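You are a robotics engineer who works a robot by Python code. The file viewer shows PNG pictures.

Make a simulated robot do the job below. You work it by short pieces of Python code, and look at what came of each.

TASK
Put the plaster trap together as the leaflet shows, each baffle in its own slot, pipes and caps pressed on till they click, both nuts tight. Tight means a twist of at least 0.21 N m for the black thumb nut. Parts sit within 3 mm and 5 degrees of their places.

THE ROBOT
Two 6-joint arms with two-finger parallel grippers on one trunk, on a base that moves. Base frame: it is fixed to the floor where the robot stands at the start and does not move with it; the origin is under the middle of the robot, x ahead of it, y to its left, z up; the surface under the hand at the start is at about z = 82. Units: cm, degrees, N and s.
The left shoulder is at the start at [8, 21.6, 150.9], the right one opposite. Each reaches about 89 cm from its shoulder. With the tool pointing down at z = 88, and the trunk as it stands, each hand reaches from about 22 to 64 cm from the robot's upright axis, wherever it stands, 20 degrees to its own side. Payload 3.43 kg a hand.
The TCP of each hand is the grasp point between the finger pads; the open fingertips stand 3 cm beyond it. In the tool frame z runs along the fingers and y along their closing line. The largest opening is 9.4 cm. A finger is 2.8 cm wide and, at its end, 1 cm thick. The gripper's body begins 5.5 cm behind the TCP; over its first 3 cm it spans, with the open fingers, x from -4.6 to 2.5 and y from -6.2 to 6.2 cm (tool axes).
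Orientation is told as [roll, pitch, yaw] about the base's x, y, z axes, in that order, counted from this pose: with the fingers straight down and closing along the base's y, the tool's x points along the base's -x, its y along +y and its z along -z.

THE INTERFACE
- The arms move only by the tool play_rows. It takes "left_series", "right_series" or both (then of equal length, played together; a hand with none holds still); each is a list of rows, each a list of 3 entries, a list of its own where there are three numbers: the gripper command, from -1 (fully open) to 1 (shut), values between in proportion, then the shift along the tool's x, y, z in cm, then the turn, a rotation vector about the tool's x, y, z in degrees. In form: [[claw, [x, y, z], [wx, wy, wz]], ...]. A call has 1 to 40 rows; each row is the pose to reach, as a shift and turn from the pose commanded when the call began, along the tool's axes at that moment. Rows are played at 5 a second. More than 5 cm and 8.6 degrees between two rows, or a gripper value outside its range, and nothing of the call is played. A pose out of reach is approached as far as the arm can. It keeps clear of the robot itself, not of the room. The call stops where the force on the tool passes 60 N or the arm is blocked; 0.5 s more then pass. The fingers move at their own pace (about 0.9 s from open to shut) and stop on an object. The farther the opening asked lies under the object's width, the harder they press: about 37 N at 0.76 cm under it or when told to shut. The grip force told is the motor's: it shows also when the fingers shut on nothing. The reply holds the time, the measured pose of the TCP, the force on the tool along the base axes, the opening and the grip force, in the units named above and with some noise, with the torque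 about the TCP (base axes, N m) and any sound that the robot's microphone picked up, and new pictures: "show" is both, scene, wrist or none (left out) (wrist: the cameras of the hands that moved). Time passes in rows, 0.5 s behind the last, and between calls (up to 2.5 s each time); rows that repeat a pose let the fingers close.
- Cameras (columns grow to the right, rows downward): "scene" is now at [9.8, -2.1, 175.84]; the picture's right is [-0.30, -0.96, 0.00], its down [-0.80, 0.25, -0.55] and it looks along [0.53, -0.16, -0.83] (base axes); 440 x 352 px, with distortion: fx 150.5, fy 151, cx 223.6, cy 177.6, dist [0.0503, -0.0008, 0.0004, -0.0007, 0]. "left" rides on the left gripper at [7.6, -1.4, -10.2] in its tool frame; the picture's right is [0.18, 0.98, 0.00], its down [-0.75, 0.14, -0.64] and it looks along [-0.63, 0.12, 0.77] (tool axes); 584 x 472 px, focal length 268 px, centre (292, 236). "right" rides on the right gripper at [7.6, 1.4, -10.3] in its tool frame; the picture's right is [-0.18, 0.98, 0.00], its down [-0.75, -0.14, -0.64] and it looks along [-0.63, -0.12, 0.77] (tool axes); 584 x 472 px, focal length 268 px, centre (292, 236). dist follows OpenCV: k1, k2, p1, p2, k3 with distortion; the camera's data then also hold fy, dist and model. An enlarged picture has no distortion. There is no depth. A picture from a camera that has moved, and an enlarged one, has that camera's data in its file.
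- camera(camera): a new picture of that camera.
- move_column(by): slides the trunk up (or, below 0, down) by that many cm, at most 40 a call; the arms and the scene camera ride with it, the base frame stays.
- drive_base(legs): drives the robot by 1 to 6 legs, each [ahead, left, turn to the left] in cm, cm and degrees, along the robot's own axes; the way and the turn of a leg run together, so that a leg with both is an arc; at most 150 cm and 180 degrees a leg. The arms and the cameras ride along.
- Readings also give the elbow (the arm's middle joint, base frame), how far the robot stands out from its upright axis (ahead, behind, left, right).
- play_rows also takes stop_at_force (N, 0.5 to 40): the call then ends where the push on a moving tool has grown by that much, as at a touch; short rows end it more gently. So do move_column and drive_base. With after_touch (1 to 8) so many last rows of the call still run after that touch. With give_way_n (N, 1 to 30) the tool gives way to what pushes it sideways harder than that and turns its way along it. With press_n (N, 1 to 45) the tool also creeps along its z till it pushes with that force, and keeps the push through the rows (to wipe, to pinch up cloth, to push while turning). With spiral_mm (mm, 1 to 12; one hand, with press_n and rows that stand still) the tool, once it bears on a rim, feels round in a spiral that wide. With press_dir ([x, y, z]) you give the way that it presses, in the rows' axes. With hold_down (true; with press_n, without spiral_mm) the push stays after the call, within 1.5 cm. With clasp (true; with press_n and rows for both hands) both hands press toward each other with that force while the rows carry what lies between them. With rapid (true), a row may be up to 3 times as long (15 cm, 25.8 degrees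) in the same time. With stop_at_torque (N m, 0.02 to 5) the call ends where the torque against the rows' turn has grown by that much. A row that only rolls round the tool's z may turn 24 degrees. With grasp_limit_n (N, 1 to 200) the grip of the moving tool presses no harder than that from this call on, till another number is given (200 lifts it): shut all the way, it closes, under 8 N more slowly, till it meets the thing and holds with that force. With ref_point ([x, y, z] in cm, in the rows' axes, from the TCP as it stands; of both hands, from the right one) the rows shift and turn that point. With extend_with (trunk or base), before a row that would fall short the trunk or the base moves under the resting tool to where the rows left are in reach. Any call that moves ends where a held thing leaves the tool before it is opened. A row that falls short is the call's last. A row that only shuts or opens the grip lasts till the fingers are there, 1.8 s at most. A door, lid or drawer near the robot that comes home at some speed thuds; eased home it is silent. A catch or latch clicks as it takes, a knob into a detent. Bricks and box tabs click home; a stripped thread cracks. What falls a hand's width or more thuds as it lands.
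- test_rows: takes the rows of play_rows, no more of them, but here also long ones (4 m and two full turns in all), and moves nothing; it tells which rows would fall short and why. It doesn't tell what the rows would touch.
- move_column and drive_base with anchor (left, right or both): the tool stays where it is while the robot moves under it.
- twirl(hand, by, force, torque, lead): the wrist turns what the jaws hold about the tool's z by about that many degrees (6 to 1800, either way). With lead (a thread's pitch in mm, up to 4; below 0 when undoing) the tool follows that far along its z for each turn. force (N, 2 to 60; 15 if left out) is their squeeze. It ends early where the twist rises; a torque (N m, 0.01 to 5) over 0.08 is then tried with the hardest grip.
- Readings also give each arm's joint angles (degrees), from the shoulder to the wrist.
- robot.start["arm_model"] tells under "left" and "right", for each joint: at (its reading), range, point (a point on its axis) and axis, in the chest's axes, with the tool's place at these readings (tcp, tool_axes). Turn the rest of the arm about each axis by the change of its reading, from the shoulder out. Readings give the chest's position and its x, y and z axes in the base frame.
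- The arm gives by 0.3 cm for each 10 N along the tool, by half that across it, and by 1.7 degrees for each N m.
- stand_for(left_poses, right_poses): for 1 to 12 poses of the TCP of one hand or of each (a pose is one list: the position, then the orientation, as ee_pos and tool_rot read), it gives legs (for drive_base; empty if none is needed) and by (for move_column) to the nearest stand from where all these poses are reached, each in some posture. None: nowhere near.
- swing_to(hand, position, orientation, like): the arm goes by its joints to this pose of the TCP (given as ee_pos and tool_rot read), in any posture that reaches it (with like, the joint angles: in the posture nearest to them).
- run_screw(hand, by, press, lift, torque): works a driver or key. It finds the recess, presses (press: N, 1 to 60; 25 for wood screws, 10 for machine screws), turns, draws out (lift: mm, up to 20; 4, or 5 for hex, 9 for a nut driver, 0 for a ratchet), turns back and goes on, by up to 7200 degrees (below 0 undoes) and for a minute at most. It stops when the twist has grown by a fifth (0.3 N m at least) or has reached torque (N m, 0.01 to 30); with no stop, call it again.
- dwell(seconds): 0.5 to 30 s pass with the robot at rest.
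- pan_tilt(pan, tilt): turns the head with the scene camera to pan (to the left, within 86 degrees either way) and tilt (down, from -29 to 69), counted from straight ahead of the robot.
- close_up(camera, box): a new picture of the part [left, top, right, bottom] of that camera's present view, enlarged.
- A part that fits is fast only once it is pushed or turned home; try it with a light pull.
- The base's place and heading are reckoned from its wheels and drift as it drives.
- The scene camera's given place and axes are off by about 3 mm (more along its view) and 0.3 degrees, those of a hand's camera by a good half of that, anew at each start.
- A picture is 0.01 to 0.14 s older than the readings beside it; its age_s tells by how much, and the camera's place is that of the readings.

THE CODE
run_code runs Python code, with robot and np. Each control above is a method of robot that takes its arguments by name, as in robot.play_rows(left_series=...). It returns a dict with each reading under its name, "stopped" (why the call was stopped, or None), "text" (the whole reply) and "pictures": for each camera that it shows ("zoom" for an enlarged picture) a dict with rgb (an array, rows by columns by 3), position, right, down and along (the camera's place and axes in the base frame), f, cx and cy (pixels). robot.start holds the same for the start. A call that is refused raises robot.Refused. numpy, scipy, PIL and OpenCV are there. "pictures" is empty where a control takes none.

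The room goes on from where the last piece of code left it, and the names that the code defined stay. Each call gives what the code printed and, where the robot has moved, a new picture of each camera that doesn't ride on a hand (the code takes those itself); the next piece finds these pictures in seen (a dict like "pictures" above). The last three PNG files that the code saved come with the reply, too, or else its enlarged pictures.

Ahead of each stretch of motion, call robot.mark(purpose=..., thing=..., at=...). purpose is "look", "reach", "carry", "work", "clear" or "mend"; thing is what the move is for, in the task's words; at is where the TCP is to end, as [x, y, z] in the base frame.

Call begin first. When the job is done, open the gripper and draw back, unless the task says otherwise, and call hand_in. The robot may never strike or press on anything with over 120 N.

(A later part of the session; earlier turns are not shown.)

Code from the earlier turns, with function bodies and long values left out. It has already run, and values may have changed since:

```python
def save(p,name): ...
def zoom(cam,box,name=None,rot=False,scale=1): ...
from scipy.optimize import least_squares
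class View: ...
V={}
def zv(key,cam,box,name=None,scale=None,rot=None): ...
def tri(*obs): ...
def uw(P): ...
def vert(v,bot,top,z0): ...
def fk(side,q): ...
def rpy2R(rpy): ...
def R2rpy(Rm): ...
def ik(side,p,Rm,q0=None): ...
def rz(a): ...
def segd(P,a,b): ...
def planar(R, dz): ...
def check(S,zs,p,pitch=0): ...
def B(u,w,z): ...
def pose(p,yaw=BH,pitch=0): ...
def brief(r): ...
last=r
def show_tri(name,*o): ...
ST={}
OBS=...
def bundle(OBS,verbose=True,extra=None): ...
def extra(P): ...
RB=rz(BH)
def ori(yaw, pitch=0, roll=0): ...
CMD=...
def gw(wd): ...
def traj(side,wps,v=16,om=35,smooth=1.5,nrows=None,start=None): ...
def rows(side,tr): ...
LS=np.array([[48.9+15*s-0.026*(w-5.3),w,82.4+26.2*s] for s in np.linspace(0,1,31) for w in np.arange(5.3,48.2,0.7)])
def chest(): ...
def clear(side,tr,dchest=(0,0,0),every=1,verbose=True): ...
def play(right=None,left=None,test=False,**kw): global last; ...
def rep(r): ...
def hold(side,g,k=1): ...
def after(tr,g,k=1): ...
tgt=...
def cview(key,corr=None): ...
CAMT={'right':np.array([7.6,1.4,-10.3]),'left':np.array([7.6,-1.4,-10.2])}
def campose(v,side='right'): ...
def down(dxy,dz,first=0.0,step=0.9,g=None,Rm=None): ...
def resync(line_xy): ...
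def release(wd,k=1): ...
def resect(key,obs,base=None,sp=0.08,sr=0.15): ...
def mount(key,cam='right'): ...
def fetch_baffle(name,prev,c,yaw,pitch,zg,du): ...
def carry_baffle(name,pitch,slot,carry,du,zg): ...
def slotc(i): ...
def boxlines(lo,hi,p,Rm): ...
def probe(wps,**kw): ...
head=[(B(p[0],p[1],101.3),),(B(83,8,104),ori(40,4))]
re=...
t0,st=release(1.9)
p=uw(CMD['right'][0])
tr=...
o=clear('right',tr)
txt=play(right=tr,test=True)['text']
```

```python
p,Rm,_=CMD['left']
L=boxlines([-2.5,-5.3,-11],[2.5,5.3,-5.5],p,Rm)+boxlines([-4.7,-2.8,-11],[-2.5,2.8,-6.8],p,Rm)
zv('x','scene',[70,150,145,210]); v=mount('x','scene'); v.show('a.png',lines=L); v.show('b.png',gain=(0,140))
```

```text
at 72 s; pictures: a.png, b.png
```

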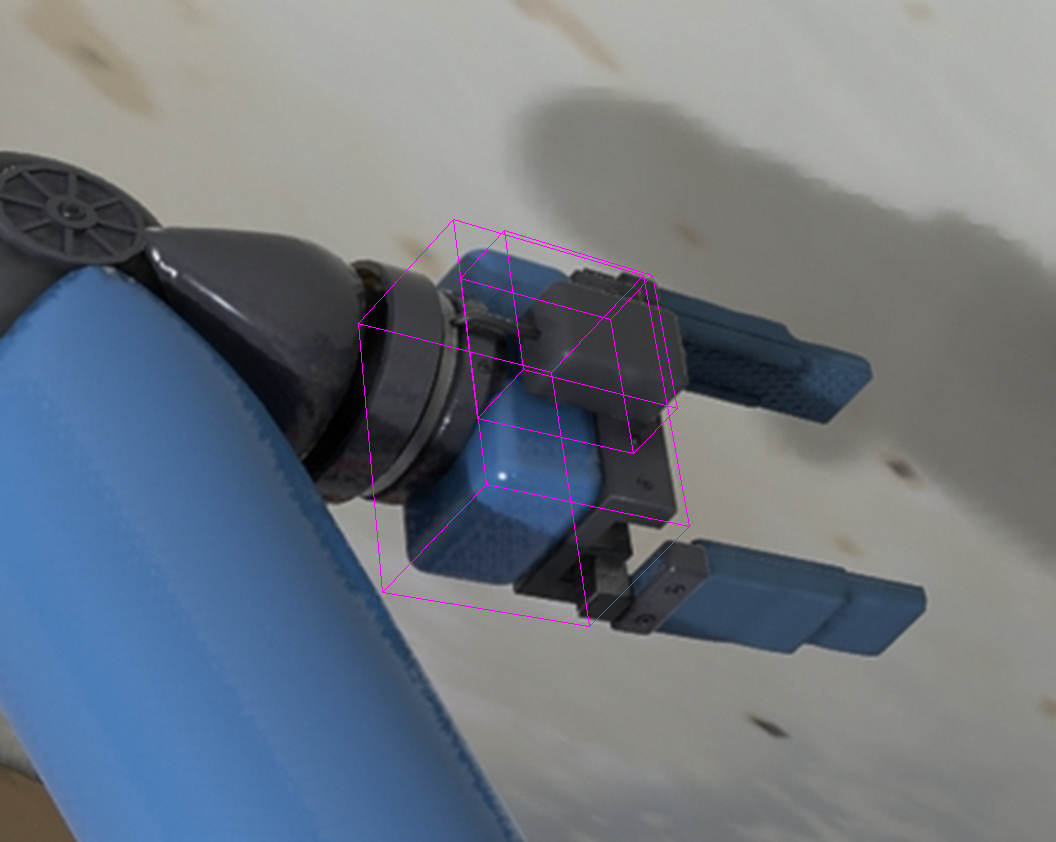

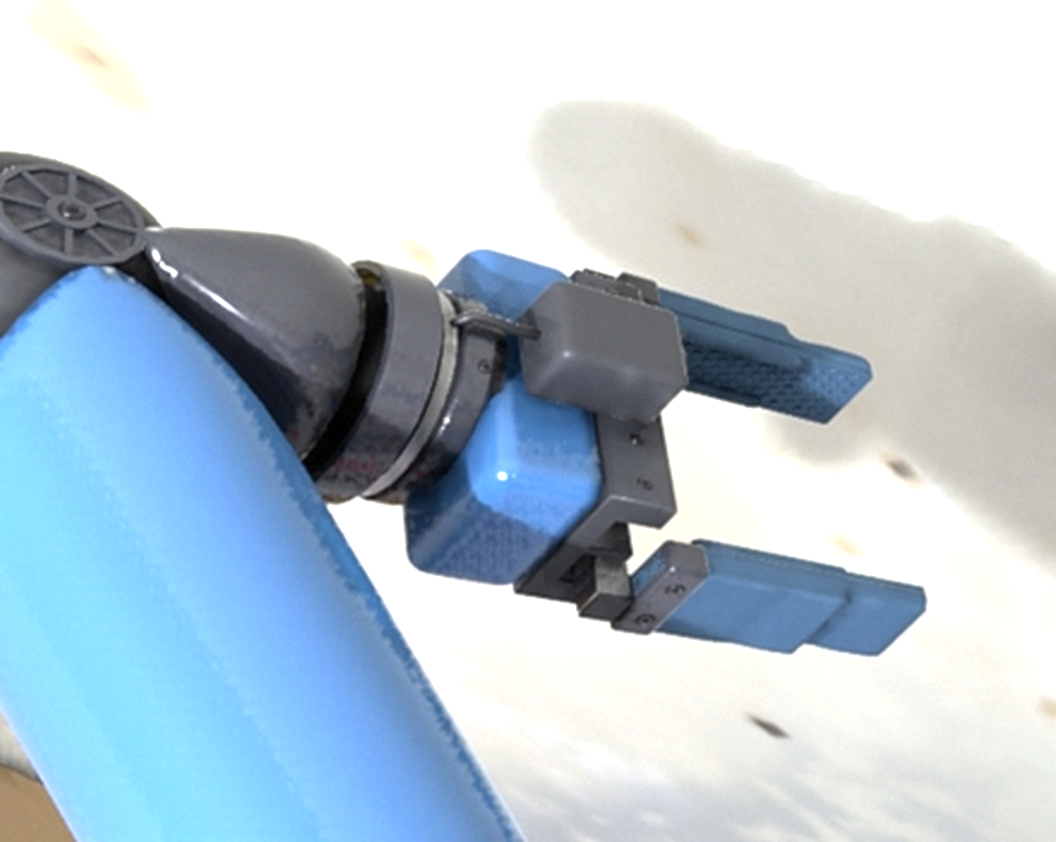

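```python
def clear(side,tr,dchest=(0,0,0),every=1,verbose=True):
    cp,cR=chest(); cp=cp+np.array(dchest); q=np.array(last[side+'_joint angles'],float); out=[]
    for i,(p,Rm,g) in list(enumerate(tr))[::-1][::every][::-1]:
        q,e=ik(side,cR.T@(p-cp),cR.T@Rm,q); P,Rt=fk(side,q); P=np.array([uw(cp+cR@x) for x in P]); Rt=RB.T@cR@Rt
        F0=P[5]+(P[4]-P[5])*31.8/np.linalg.norm(P[4]-P[5])
        cf=min(segd(LS,F0,P[5])-4.2,segd(LS,P[3],P[3]+1e-3)-5.7,segd(LS,P[1],P[3])-5.7)
        L=(LS-P[7])@Rt; hw=4.7*(1-g)/2+1.7
        def box(lo,hi): return np.linalg.norm(np.maximum(np.maximum(np.array(lo)-L,L-np.array(hi)),0),axis=1).min()
        cg=min(segd(LS,P[5],P[7]-Rt[:,2]*11)-4.0,box([-2.5,-5.1,-10.5],[2.5,5.1,-5.5]),box([-4.7,-2,-9.5],[-2.3,2,-5.4]),box([2,-1.5,-15],[10.5,3.8,-8.5]),box([-1.5,-hw,-7],[1.5,hw,3]))
        out.append([i,e,cf,cg,np.linalg.norm(P[5]-P[1]),q[3],q[4],q[5],q[6]])
    out=np.array(out)
    if verbose: print(side,'rows',len(tr),'ik err %.2f'%out[:,1].max(),'arm clear %.1f (row %d)'%(out[:,2].min(),out[out[:,2].argmin(),0]),'hand clear %.1f'%out[:,3].min(),'ext %.1f'%out[:,4].max(),'wrist %.0f'%out[:,7].min(),'roll %.0f..%.0f'%(out[:,8].min(),out[:,8].max()))
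    return out
def safe(tr,arm=2.3,hand=1.5,every=1):
    o=clear('right',tr,every=every); txt=robot.test_rows(right_series=rows('right',tr))['text']
    assert 'every row' in txt, txt
    assert o[:,2].min()>arm and o[:,3].min()>hand
safe(tr)
robot.mark(purpose='reach',thing='pipe',at=tr[-1][0].tolist())
r=play(right=tr)
zv('r13','right',[130,0,470,275],'a.png'); zv('l13','left',[0,100,200,260],'b.png');
```

```text
right rows 25 ik err 0.00 arm clear 3.6 (row 10) hand clear 1.8 ext 65.7 wrist -111 roll -98..41
right at [55.43 -0.49 98.44] off [-0.07  0.11  0.44] rot off [-0.1  -0.   -0.12]
t 77.8 stop None F(u,w,z) [-0.1  -0.85 -0.3 ] T [-0.    0.01  0.01] grip 4.96 0.0 q [13.6, -35.1, 0.0, 131.4, -0.1, -96.2, -91.6] chest z 150.89
  > right joints allow a turn about the tool's z of: [260.0, -80.0]
at 78 s; pictures: scene, a.png, b.png
```

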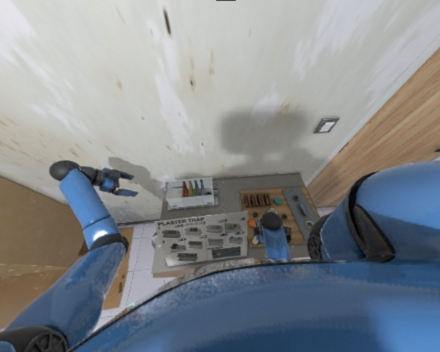

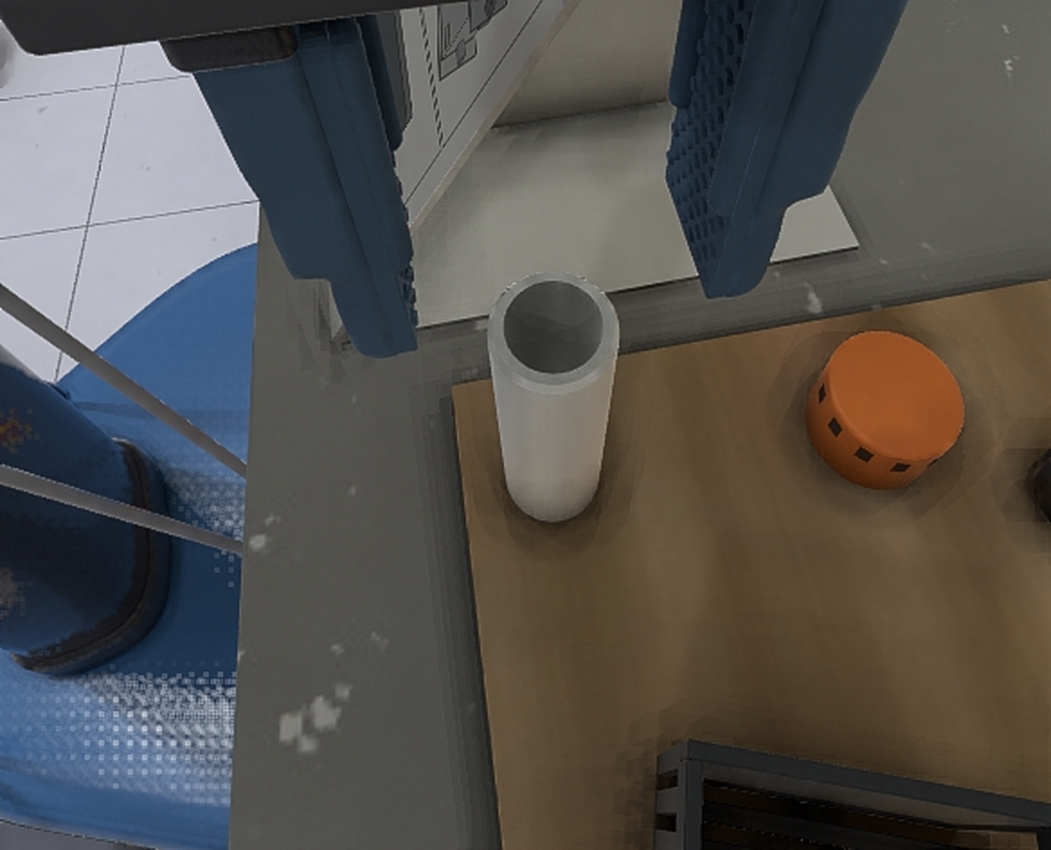

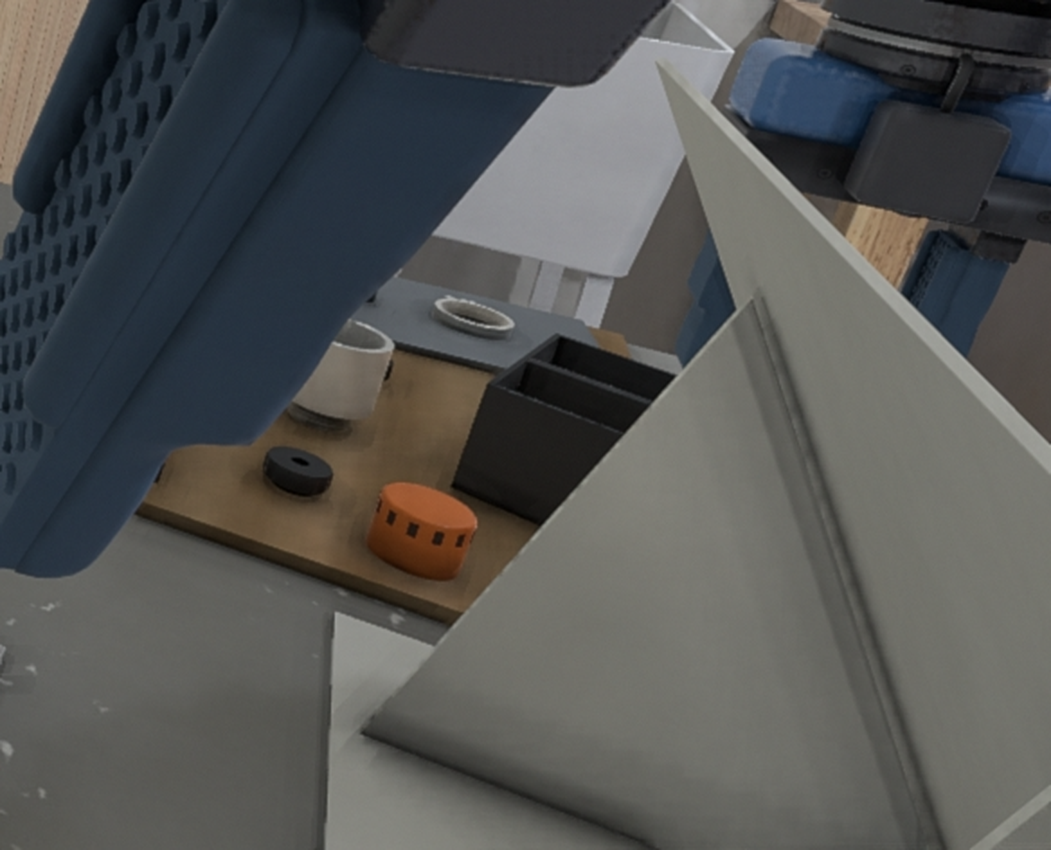

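```python
ST['r13']=('right','r13',1); ST['l13']=('left','l13',1)
OBS['pipe'].append(('r13',553,325)); OBS['orange']+=[('r13',893,391),('l13',428,508)]; OBS['boardNL'].append(('r13',453,386)); OBS['basFL']=[('r13',688,741),('l13',487,386),('r_bas',459,184)]
OBS['nutL'].append(('l13',300,461)); OBS['leafTR'].append(('l13',657,62))
PT,X,CORR=bundle(OBS,extra=extra,verbose=False); LREF=cview('l2a'); print(X[:18].reshape(3,6))
for k in ('pipe','orange','nutL','leafTR','basFL','boardNL','sock'): print(k,uw(PT[k]))
def circ(v,pts,z):
    Q=np.array([uw(v.atz(u,w,z))[:2] for u,w in pts]); A=np.c_[2*Q,np.ones(len(Q))]; s=np.linalg.lstsq(A,(Q**2).sum(1),rcond=None)[0]
    rad=np.sqrt(s[2]+s[:2]@s[:2]); return s[:2],rad,np.abs(np.linalg.norm(Q-s[:2],axis=1)-rad).max()
def ring(c,z,rad,N=48): return [B(c[0]+rad*np.cos(a),c[1]+rad*np.sin(a),z) for a in np.linspace(0,2*np.pi,N+1)]
zv('r13z','right',[235,95,335,195],scale=1.8); ST['r13z']=ST['r13']; v=cview('r13z'); c=uw(PT['pipe'])
v.show('a.png',lines=[ring(c,c[2],1.12),ring(c,c[2]-0.15,1.5),ring(c,82.8+0.3,1.5)])
print('cam vs cmd',campose(V['r13']), 'corr',uw(cview('r13').pos-V['r13'].pos))
```

```text
[[ 0.07  0.07  0.34  0.25  0.35  0.06]
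 [-0.06 -0.02 -0.05 -0.13  0.1   0.03]
 [ 0.07 -0.07 -0.3  -0.13 -0.15  0.06]]
pipe [55.45 -0.54 92.7 ]
orange [65.25 -0.65 85.66]
nutL [70.58 -3.84 84.35]
leafTR [ 63.87   5.57 108.45]
basFL [63.74 -8.91 88.46]
boardNL [52.71  2.64 82.69]
sock [86.27 25.59 84.94]
cam vs cmd [-0.13  0.1   0.39] corr [-0.11 -0.32  0.45]
at 78 s; pictures: a.png
```

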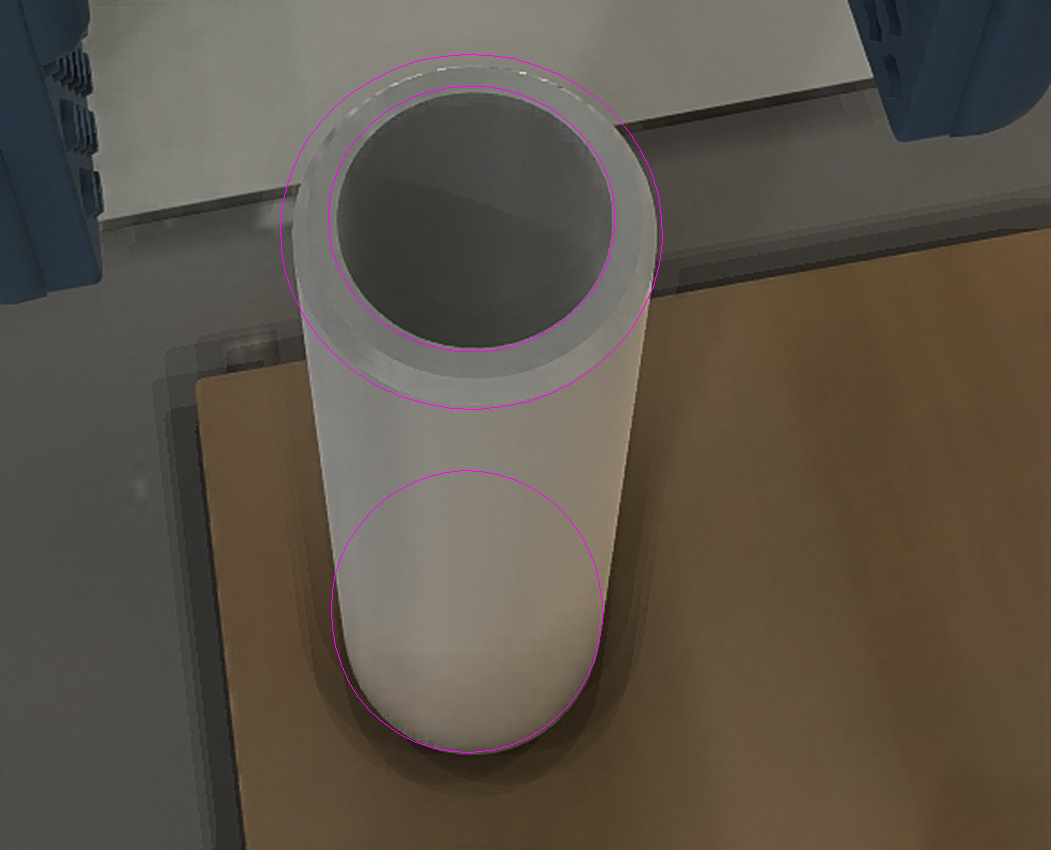

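```python
OBS['basFL']=[('s_parts',499,532),('l13',487,386),('r_bas',459,184)]; OBS['basNL'].append(('r13',688,741)); OBS['pipe'][-1]=('r13z',476,217)
PT,X,CORR=bundle(OBS,extra=extra,verbose=False); LREF=cview('l2a'); print(X[:18].reshape(3,6))
for k in ('pipe','orange','nutL','leafTR','basFL','basNL','basNR','boardNL','sock'): print(k,uw(PT[k]))
v=cview('r13z'); c=uw(PT['pipe'])
v.show('a.png',lines=[ring(c,c[2],1.08),ring(c,c[2]-0.2,1.45),ring(c,82.8+0.2,1.45)])
print('cam vs cmd',campose(V['r13']), 'corr',uw(cview('r13').pos-V['r13'].pos),'mount corr',uw(mount('r13').pos-V['r13'].pos))
vm=mount('r13z'); print('by mount only',uw(vm.atz(476,217,c[2])))
# finger tip corners in the tool frame, as a check on the camera's mounting
vm=mount('r13'); m=np.array(last['right_ee_pos']); Rm=rpy2R(last['right_tool_rot'])
for px in ((417,350),(706,296)): print(Rm.T@(vm.plane(*px,m+Rm[:,2]*3,Rm[:,2])-m))
```

```text
[[ 0.11  0.    0.36  0.26  0.33  0.02]
 [-0.07 -0.   -0.02 -0.16  0.11 -0.01]
 [-0.01 -0.01 -0.2  -0.12 -0.04  0.06]]
pipe [55.5  -0.62 92.82]
orange [65.34 -0.74 85.74]
nutL [70.62 -3.88 84.57]
leafTR [ 63.91   5.54 108.6 ]
basFL [63.73 -9.86 89.02]
basNL [56.99 -7.69 88.98]
basNR [ 53.43 -18.71  89.25]
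boardNL [52.77  2.57 82.89]
sock [86.37 25.55 84.92]
cam vs cmd [-0.13  0.1   0.39] corr [-0.02 -0.17  0.14] mount corr [-0.01 -0.14  0.15]
by mount only [55.51 -0.57 92.82]
[1.33 2.56 3.  ]
[ 1.25 -2.63  3.  ]
at 78 s; pictures: a.png
```

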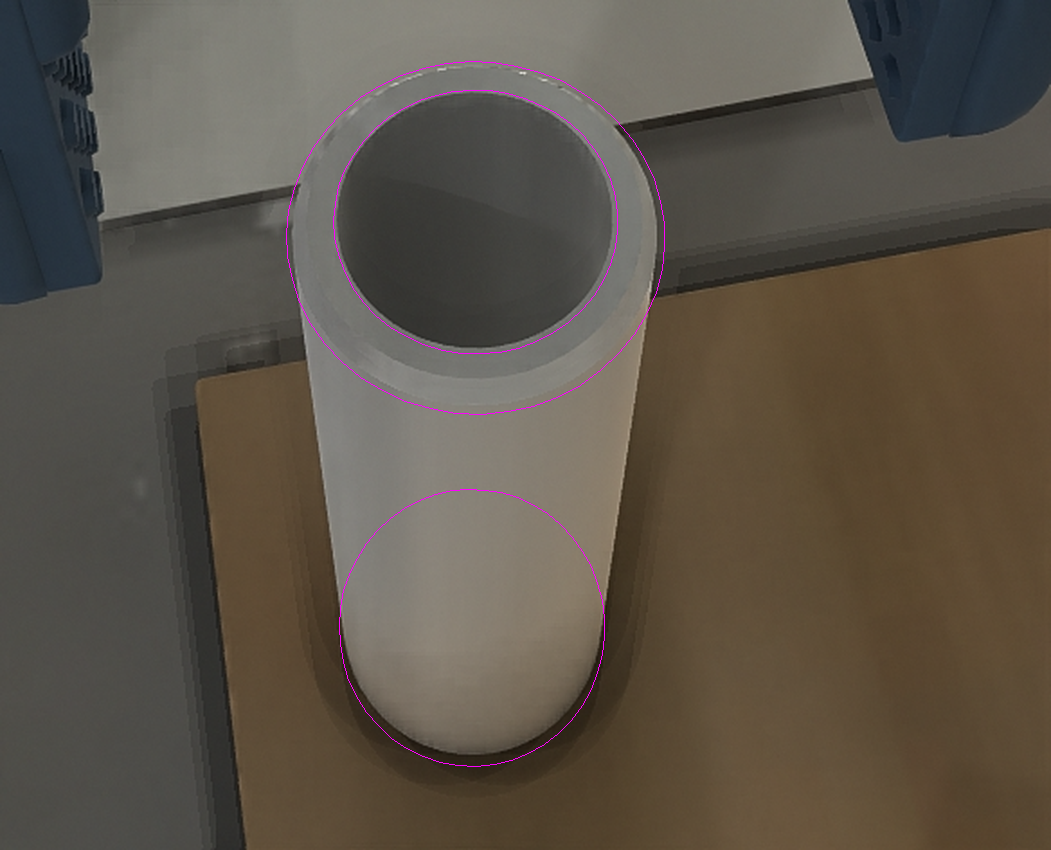

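```python
def sync(k=1.0):
    m=np.array(last['right_ee_pos'],float); cp=np.array(robot.camera(camera='right')['pictures']['right']['position'])-CMD['right'][1]@CAMT['right']
    CMD['right'][0]=CMD['right'][0]*(1-k)+k*(m+cp)/2
sync()
c=uw(PT['sock']); cview('r4').show('a.png',lines=[ring(c,c[2],1.62),ring(c,c[2],1.88)]); 
robot.mark(purpose='reach',thing='pipe',at=B(55.5,-0.58,93.3).tolist())
tr=after(traj('right',[(B(55.5,-0.58,93.3),None,gw(4.4))],v=8),1.0,2); safe(tr)
r=play(right=tr); zv('r14','right',[130,0,470,275],'b.png')
assert 2.5<r['right_gripper_width']<2.95 and np.linalg.norm(r['right_ft_force'])<12
tgt=B(c[0],c[1]+0.15,106.9)
tr=traj('right',[(B(55.5,-0.6,97.2),),(B(60,-1.4,99.5),),(B(64.5,-3.2,101),),(B(76,-3,102.8),),(B(86,6,105),),(B(88,16,107.9),),(B(87,22,108.2),),(tgt,)],v=15,smooth=1.0)
safe(tr)
robot.mark(purpose='carry',thing='pipe',at=tgt.tolist())
r=play(right=tr)
zv('r15','right',[215,15,385,152],'b.png'); zv('l15','left',[185,135,315,240],'c.png');
```

```text
right rows 8 ik err 0.00 arm clear 7.3 (row 5) hand clear 1.4 ext 39.8 wrist -96 roll -92..-92
Traceback (most recent call last):
  File "code43", line 7, in <module>
    tr=after(traj('right',[(B(55.5,-0.58,93.3),None,gw(4.4))],v=8),1.0,2); safe(tr)
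                                                                           ~~~~^^^^
  File "code40", line 17, in safe
    assert o[:,2].min()>arm and o[:,3].min()>hand
           ^^^^^^^^^^^^^^^^^^^^^^^^^^^^^^^^^^^^^^
AssertionError
at 78 s; pictures: scene, a.png
```

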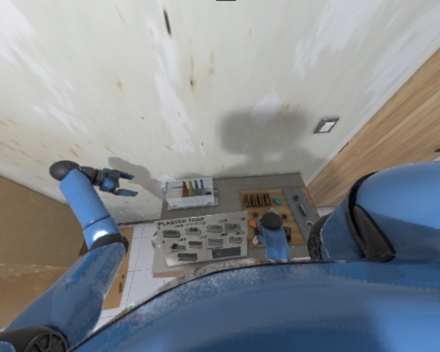

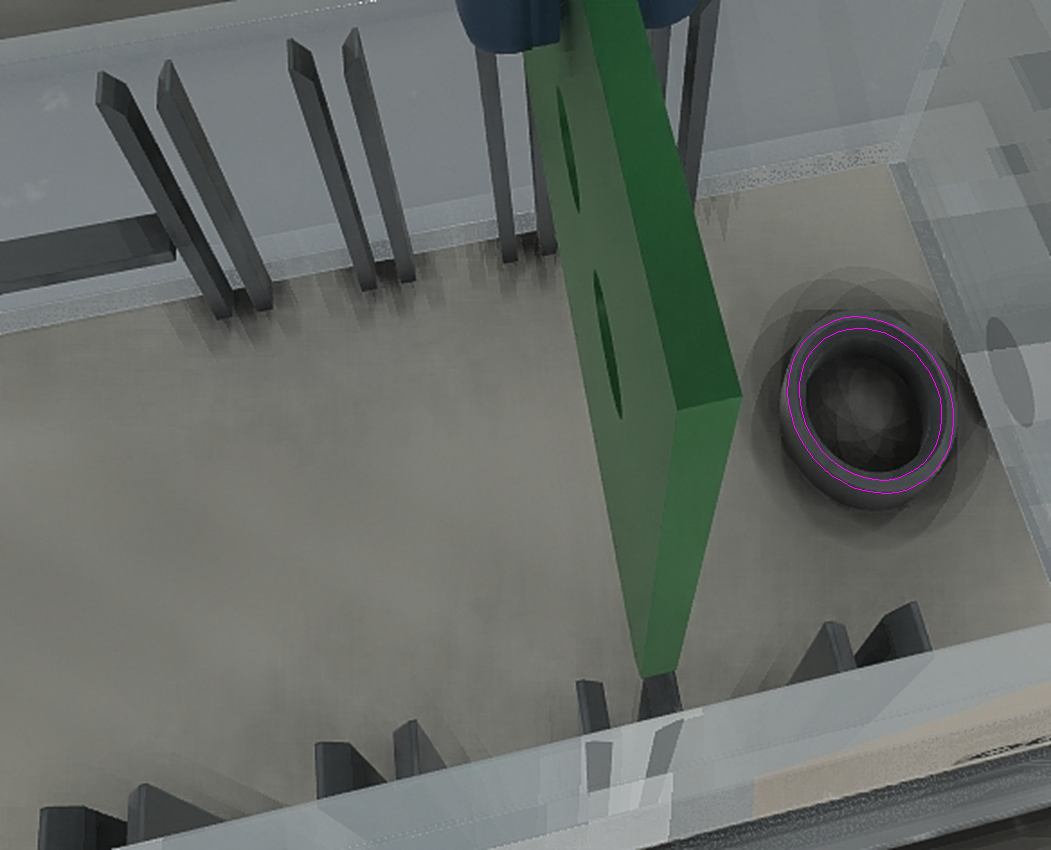

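```python
SOCK=np.array([86.47,25.53])
robot.mark(purpose='reach',thing='pipe',at=B(55.5,-0.62,93.3).tolist())
tr=after(traj('right',[(B(55.5,-0.62,93.3),None,gw(4.4))],v=8),1.0,2); safe(tr,hand=1.2)
r=play(right=tr); zv('r14','right',[130,0,470,275],'a.png')
assert 2.5<r['right_gripper_width']<2.95 and np.linalg.norm(r['right_ft_force'])<12
tgt=B(SOCK[0],SOCK[1]+0.1,106.9)
tr=traj('right',[(B(55.5,-0.62,97.2),),(B(60,-1.5,99.5),),(B(64.5,-3.3,101),),(B(76,-3,102.8),),(B(86,6,105),),(B(88,16,107.9),),(B(87,22,108.2),),(tgt,)],v=15,smooth=1.0)
safe(tr,hand=1.2)
robot.mark(purpose='carry',thing='pipe',at=tgt.tolist())
r=play(right=tr)
zv('r15','right',[215,15,385,152],'b.png'); zv('l15','left',[185,135,315,240],'c.png');
```

```text
right rows 8 ik err 0.00 arm clear 7.3 (row 5) hand clear 1.4 ext 39.8 wrist -96 roll -92..-92
right at [55.66 -0.68 93.08] off [ 0.16 -0.06 -0.22] rot off [ 0.    0.   -0.02]
t 80.7 stop None F(u,w,z) [ 0.05 -0.19 -0.1 ] T [-0.03 -0.01  0.01] grip 2.62 36.8 q [14.3, -33.9, 0.0, 121.4, 0.0, -87.5, -92.2] chest z 150.89
  > left_mean force: [0.12, -0.04, -0.01]
  > right_mean force: [-0.21, -0.01, -0.01]
  > right joints allow a turn about the tool's z of: [260.0, -80.0]
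right rows 22 ik err 0.00 arm clear 3.8 (row 14) hand clear 1.6 ext 57.3 wrist -113 roll -98..-62
right at [ 86.54  25.55 106.68] off [ 0.07 -0.08 -0.22] rot off [ 0.    0.   -0.02]
t 85.5 stop None F(u,w,z) [ 0.32 -0.03  0.1 ] T [-0.02 -0.05  0.  ] grip 2.62 36.9 q [-16.3, 29.2, 0.0, 78.6, 0.0, -107.8, -61.6] chest z 150.89
  > right joints allow a turn about the tool's z of: [230.0, -110.0]
at 85 s; pictures: scene, a.png, b.png, c.png
```

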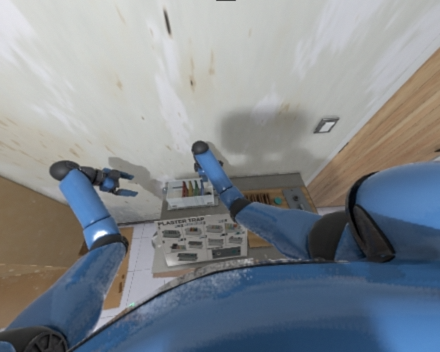

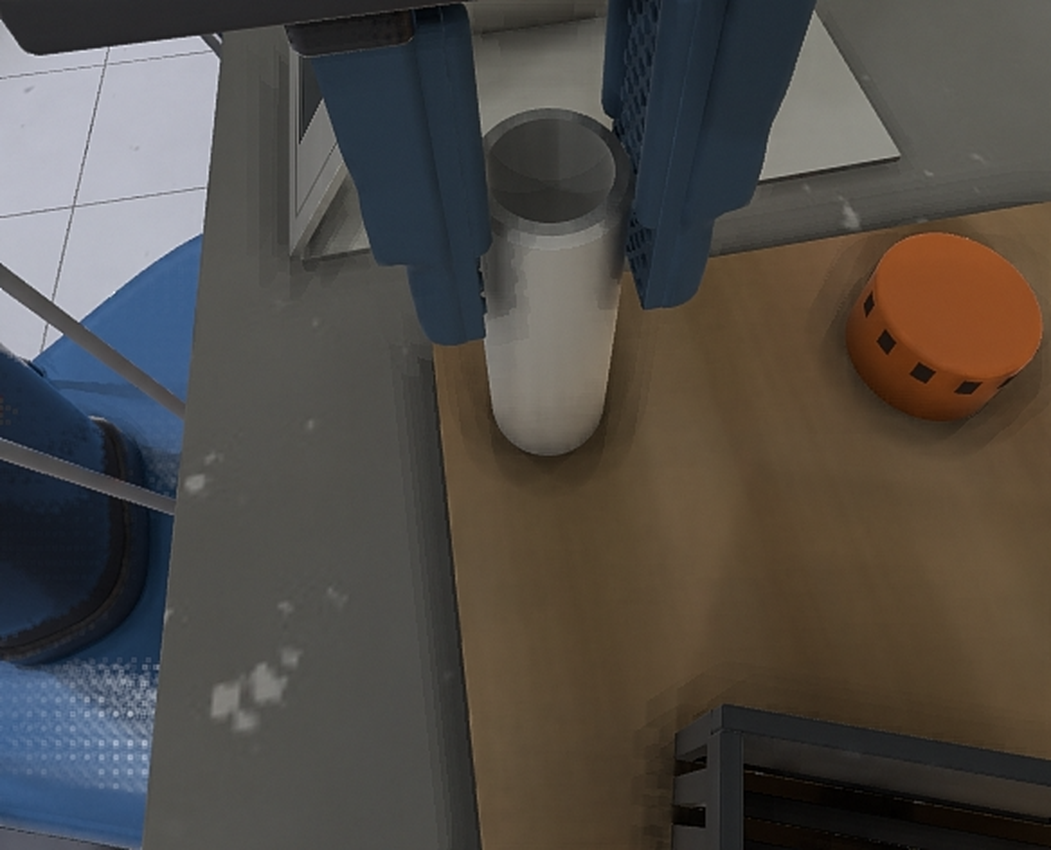

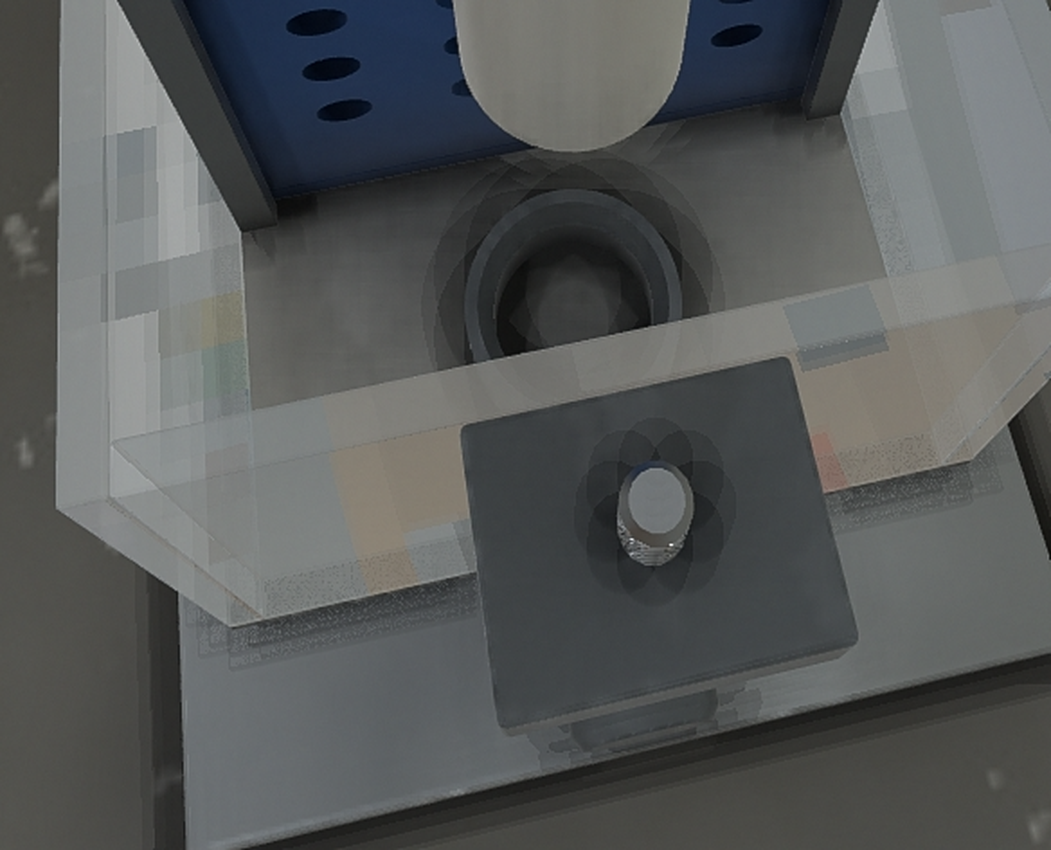

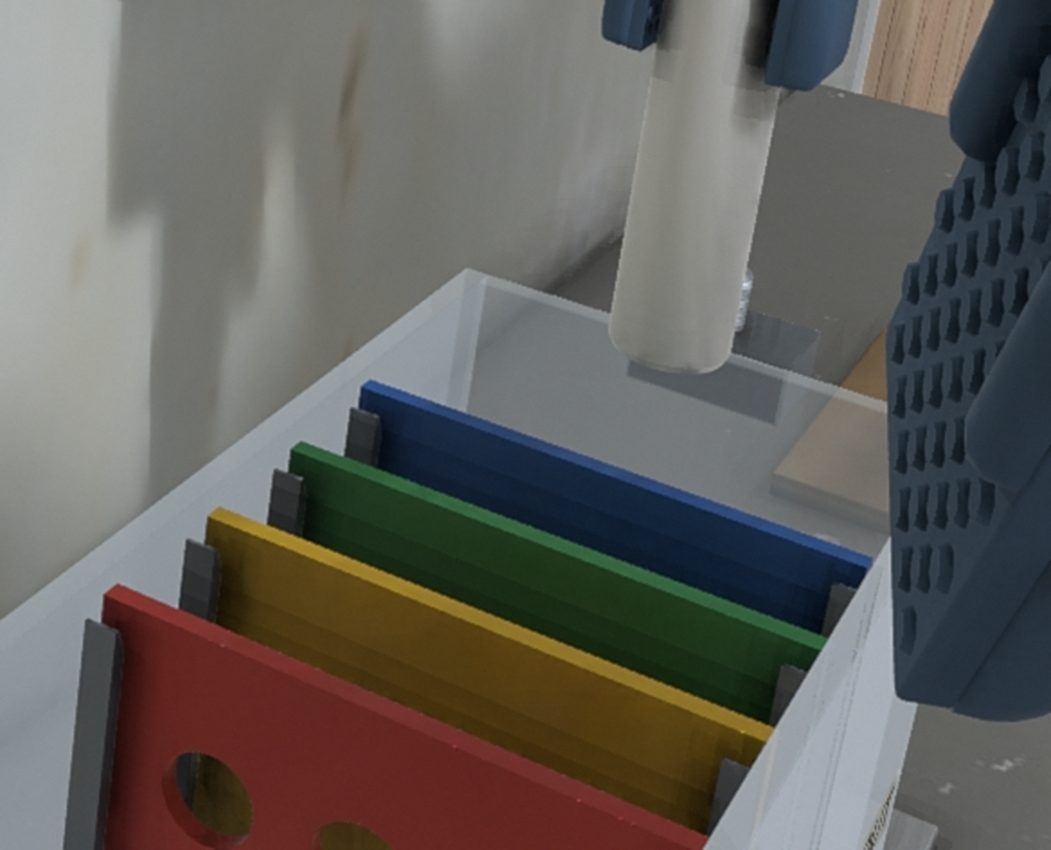

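```python
ST['r15']=('right','r15',1)
OBS['studO'].append(('r15',659,501)); OBS['blkO_F'].append(('r15',857,643))
OBS['NR']=[('r15',56,505),('r8',1050,660),('s2a',915,487)]
OBS['sock']=[('l2a',639,597),('r4',870,399),('r15',574,299)]
PT,X,CORR=bundle(OBS,extra=extra,verbose=False); LREF=cview('l2a'); print(X[:18].reshape(3,6))
for k in ('sock','studO','studI','NR'): print(k,uw(PT[k]))
vr=cview('r15'); vl=resect('l15',{'fr0':(87,619),'fr2':(186,539),'fr4':(275,469),'fr6':(351,407),'FR':(467,268)},LREF)
print('socket',circ(vr,[(464,305),(480,238),(520,200),(570,189),(625,203),(665,243),(683,300),(474,355)],84.92))
def fitcyl(views,c0,zb,rad,ch=0.25):
    # views: (view, side pixels, bottom pixels); vertical cylinder whose lower end is at zb
    def res(x):
        out=[]
        for v,side,bot in views:
            for u,w in side:
                d=RB.T@v.ray(u,w); o=uw(v.pos); nn=np.array([-d[1],d[0]])/np.hypot(d[0],d[1]); out.append(abs((x[:2]-o[:2])@nn)-x[3])
            for u,w in bot: out.append(np.linalg.norm(uw(v.atz(u,w,x[2]+ch))[:2]-x[:2])-x[3])
        return np.r_[out,(x[2]-zb)*0.05,(x[3]-rad)*0.05]
    s=least_squares(res,[c0[0],c0[1],zb,rad]); print('cyl',s.x,np.abs(s.fun).max()); return s.x
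x=fitcyl([(vr,[(454,5),(689,5)],[(475,95),(515,138),(575,152),(635,133),(672,85)]),(vl,[(646,100),(612,310),(775,110),(738,320)],[])],SOCK,96.45,1.4)
vr.show('a.png',lines=[ring(x,x[2]+.25,x[3]),ring(x,84.92,x[3]),ring(uw(PT['sock']),84.92,1.9)]); vl.show('b.png',lines=[ring(x,x[2]+.25,x[3])])
```

```text
[[ 0.09  0.03  0.39  0.29  0.34  0.04]
 [-0.09  0.01 -0.02 -0.19  0.12  0.  ]
 [-0.03  0.03 -0.18 -0.11  0.    0.08]]
sock [86.48 25.48 84.85]
studO [86.64 20.53 96.81]
studI [85.74 50.55 96.82]
NR [80.02 21.78 95.25]
l15 resect [ 0.   -0.03  0.01  0.05 -0.03  0.01] max px 0.9
socket (array([86.47, 25.44]), np.float64(1.9499176564498333), np.float64(0.040687883995896845))
cyl [86.52 25.67 96.25  1.4 ] 0.04560317419764459
at 85 s; pictures: a.png, b.png
```

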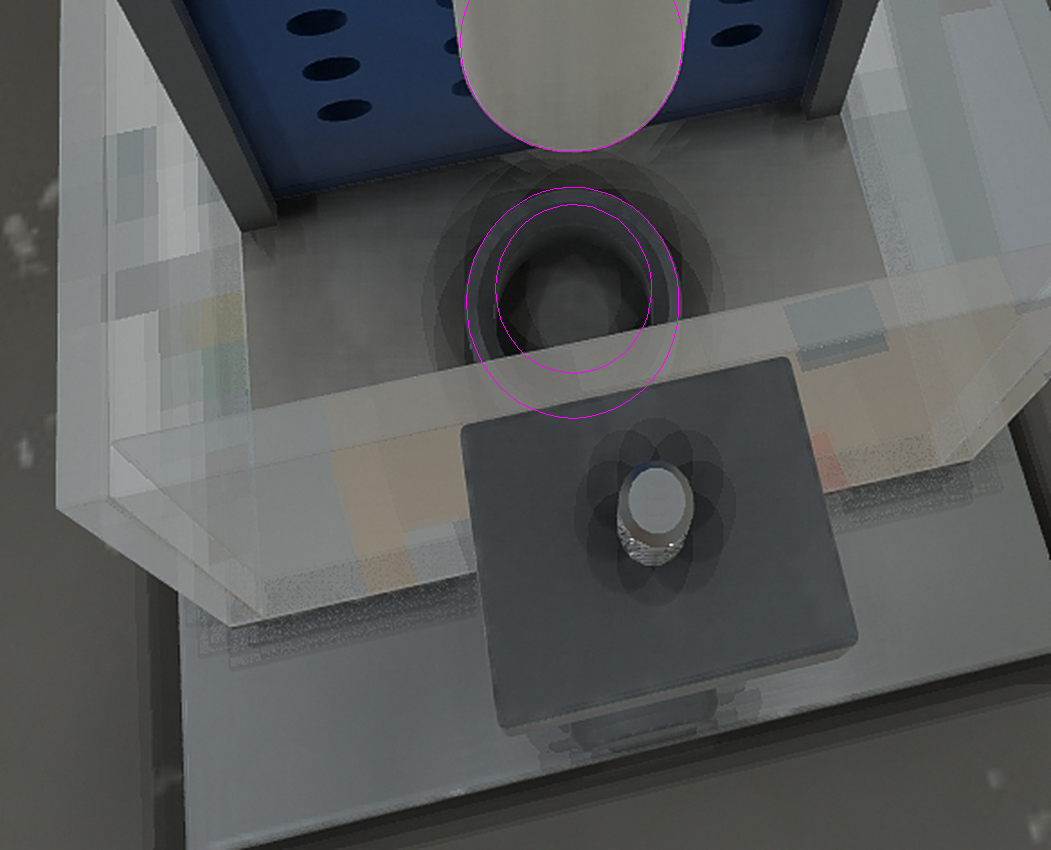

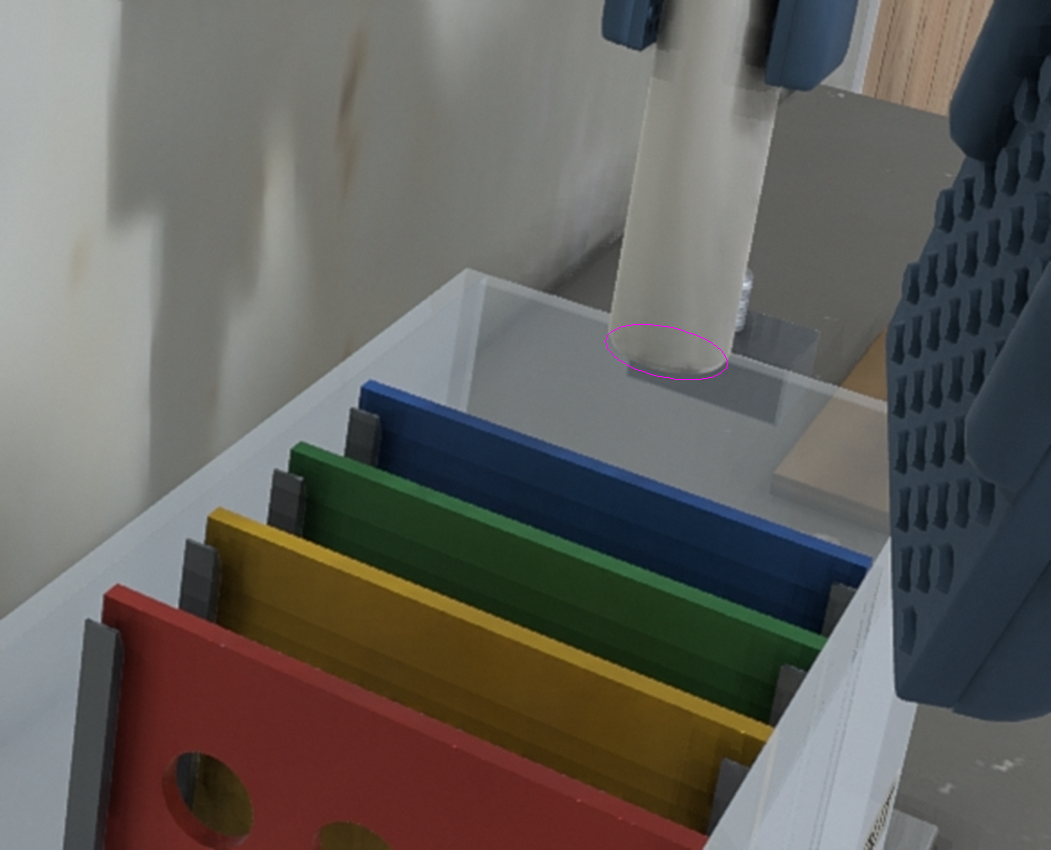

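```python
p=CMD['right'][0]
tr=traj('right',[(p+B(0,-0.14,-1.5),),(p+B(0,-0.14,-10.6),)],v=9,smooth=0.3); safe(tr)
robot.mark(purpose='carry',thing='pipe',at=(p+B(0,-0.14,-13.2)).tolist())
r=play(right=tr)
tr=down((0,0),3.0,first=0.3,step=0.3)
r=play(right=tr,stop_at_force=8)
zv('r16','right',[130,0,470,275],'a.png');
```

```text
right rows 8 ik err 0.00 arm clear 4.2 (row 7) hand clear 18.0 ext 62.3 wrist -107 roll -62..-62
right at [86.63 25.48 96.06] off [ 0.16 -0.01 -0.24] rot off [ 0.    0.   -0.02]
t 87.5 stop None F(u,w,z) [ 0.1   0.44 -0.7 ] T [ 0.02 -0.    0.  ] grip 2.62 37.0 q [-16.3, 28.4, 0.0, 60.9, 0.0, -89.2, -61.7] chest z 150.89
  > right joints allow a turn about the tool's z of: [230.0, -110.0]
right at [86.36 25.38 93.4 ] off [-0.11 -0.11  0.1 ] rot off [-0.09 -0.2  -0.02]
t 90.1 stop None F(u,w,z) [-0.9  -0.94  6.1 ] T [-0.08  0.03 -0.03] grip 2.62 37.3 q [-16.3, 29.6, 0.0, 53.8, -0.1, -83.3, -61.7] chest z 150.8
  > right joints allow a turn about the tool's z of: [230.0, -110.0]
  > heard: snap
at 90 s; pictures: scene, a.png
```

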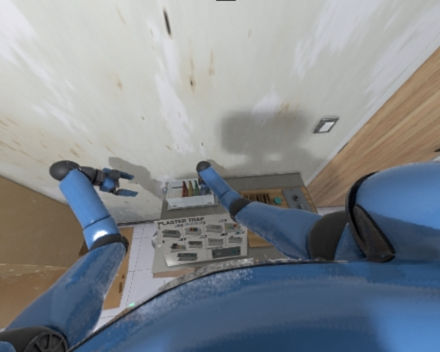

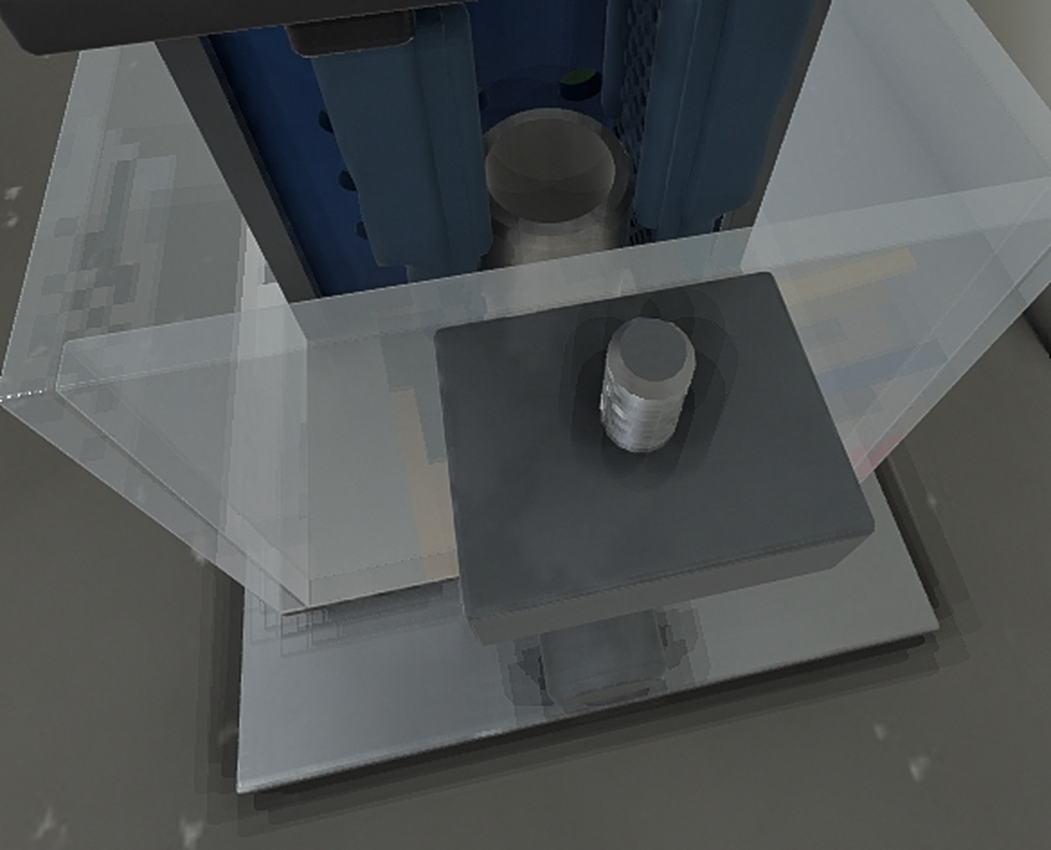

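```python
def zrows(dzs):
    p,Rm,g=CMD['right']; return [(p+np.array([0,0,d]),Rm,g) for d in dzs]
robot.mark(purpose='work',thing='pipe',at=CMD['right'][0].tolist())
r=play(right=zrows([-0.3,-0.3,0.1,0.3,0.3,0.3]))
```

```text
right at [86.37 25.39 93.4 ] off [-0.1 -0.1 -0.2] rot off [-0.2  -0.11 -0.02]
t 91.4 stop None F(u,w,z) [-2.86 -0.91 -0.7 ] T [-0.01 -0.08  0.  ] grip 2.62 36.4 q [-16.2, 29.3, 0.0, 54.3, -0.1, -83.6, -61.7] chest z 150.82
  > left_mean force: [0.05, -0.05, 0.04]
  > right_mean force: [-3.08, 0.36, -0.44]
  > right joints allow a turn about the tool's z of: [230.0, -110.0]
at 91 s; pictures: scene
```

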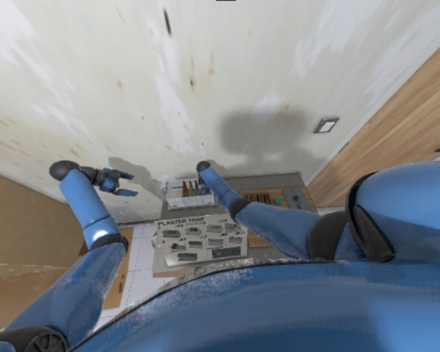

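```python
r=play(right=zrows([0.2,0.2,0.2]))
```

```text
right at [86.37 25.39 93.4 ] off [-0.1 -0.1 -0.4] rot off [-0.2  -0.11 -0.02]
t 92.1 stop None F(u,w,z) [-2.55 -1.76 -4.4 ] T [ 0.01 -0.09  0.01] grip 2.62 36.9 q [-16.3, 29.3, 0.0, 54.5, -0.1, -83.7, -61.6] chest z 150.82
  > left_mean force: [0.29, -0.04, -0.03]
  > right_mean force: [-3.52, -0.23, -5.38]
  > right joints allow a turn about the tool's z of: [230.0, -110.0]
at 92 s; pictures: scene
```

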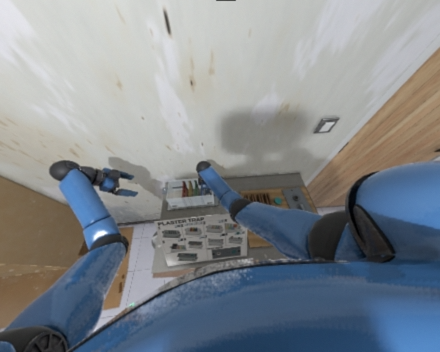

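```python
p,Rm,g=CMD['right']; p0=p+np.array([0,0,-0.25]); q=uw(p0)
t0=[(p0,Rm,gw(4.8)),(p0,Rm,gw(4.8))]
robot.mark(purpose='clear',thing='pipe',at=B(q[0],q[1],101).tolist())
tr=t0+traj('right',[(B(q[0],q[1],101.8),),(B(85.5,18,103.5),),(B(82,5,103.5),None,gw(5.7)),(B(74,-3.5,100.5),),(B(67,-3,96),),(B(65.3,-0.8,91.6),)],start=list(t0[-1]),v=17,smooth=1.2)
safe(tr,arm=1.7)
robot.mark(purpose='reach',thing='orange cap',at=tr[-1][0].tolist())
r=play(right=tr)
zv('r17','right',[130,0,470,275],'a.png'); zv('s17','scene',[180,172,222,212],'b.png');
```

```text
right rows 21 ik err 0.00 arm clear 2.8 (row 20) hand clear 2.3 ext 63.8 wrist -111 roll -97..-62
right at [65.27 -0.9  91.36] off [-0.03 -0.1  -0.24] rot off [-0.09 -0.2  -0.02]
t 96.7 stop None F(u,w,z) [ 0.6  -0.78 -0.8 ] T [-0.03  0.01 -0.01] grip 5.7 0.1 q [14.5, -18.2, 0.0, 108.9, 0.0, -90.5, -92.5] chest z 150.82
  > right joints allow a turn about the tool's z of: [260.0, -80.0]
at 97 s; pictures: scene, a.png, b.png
```

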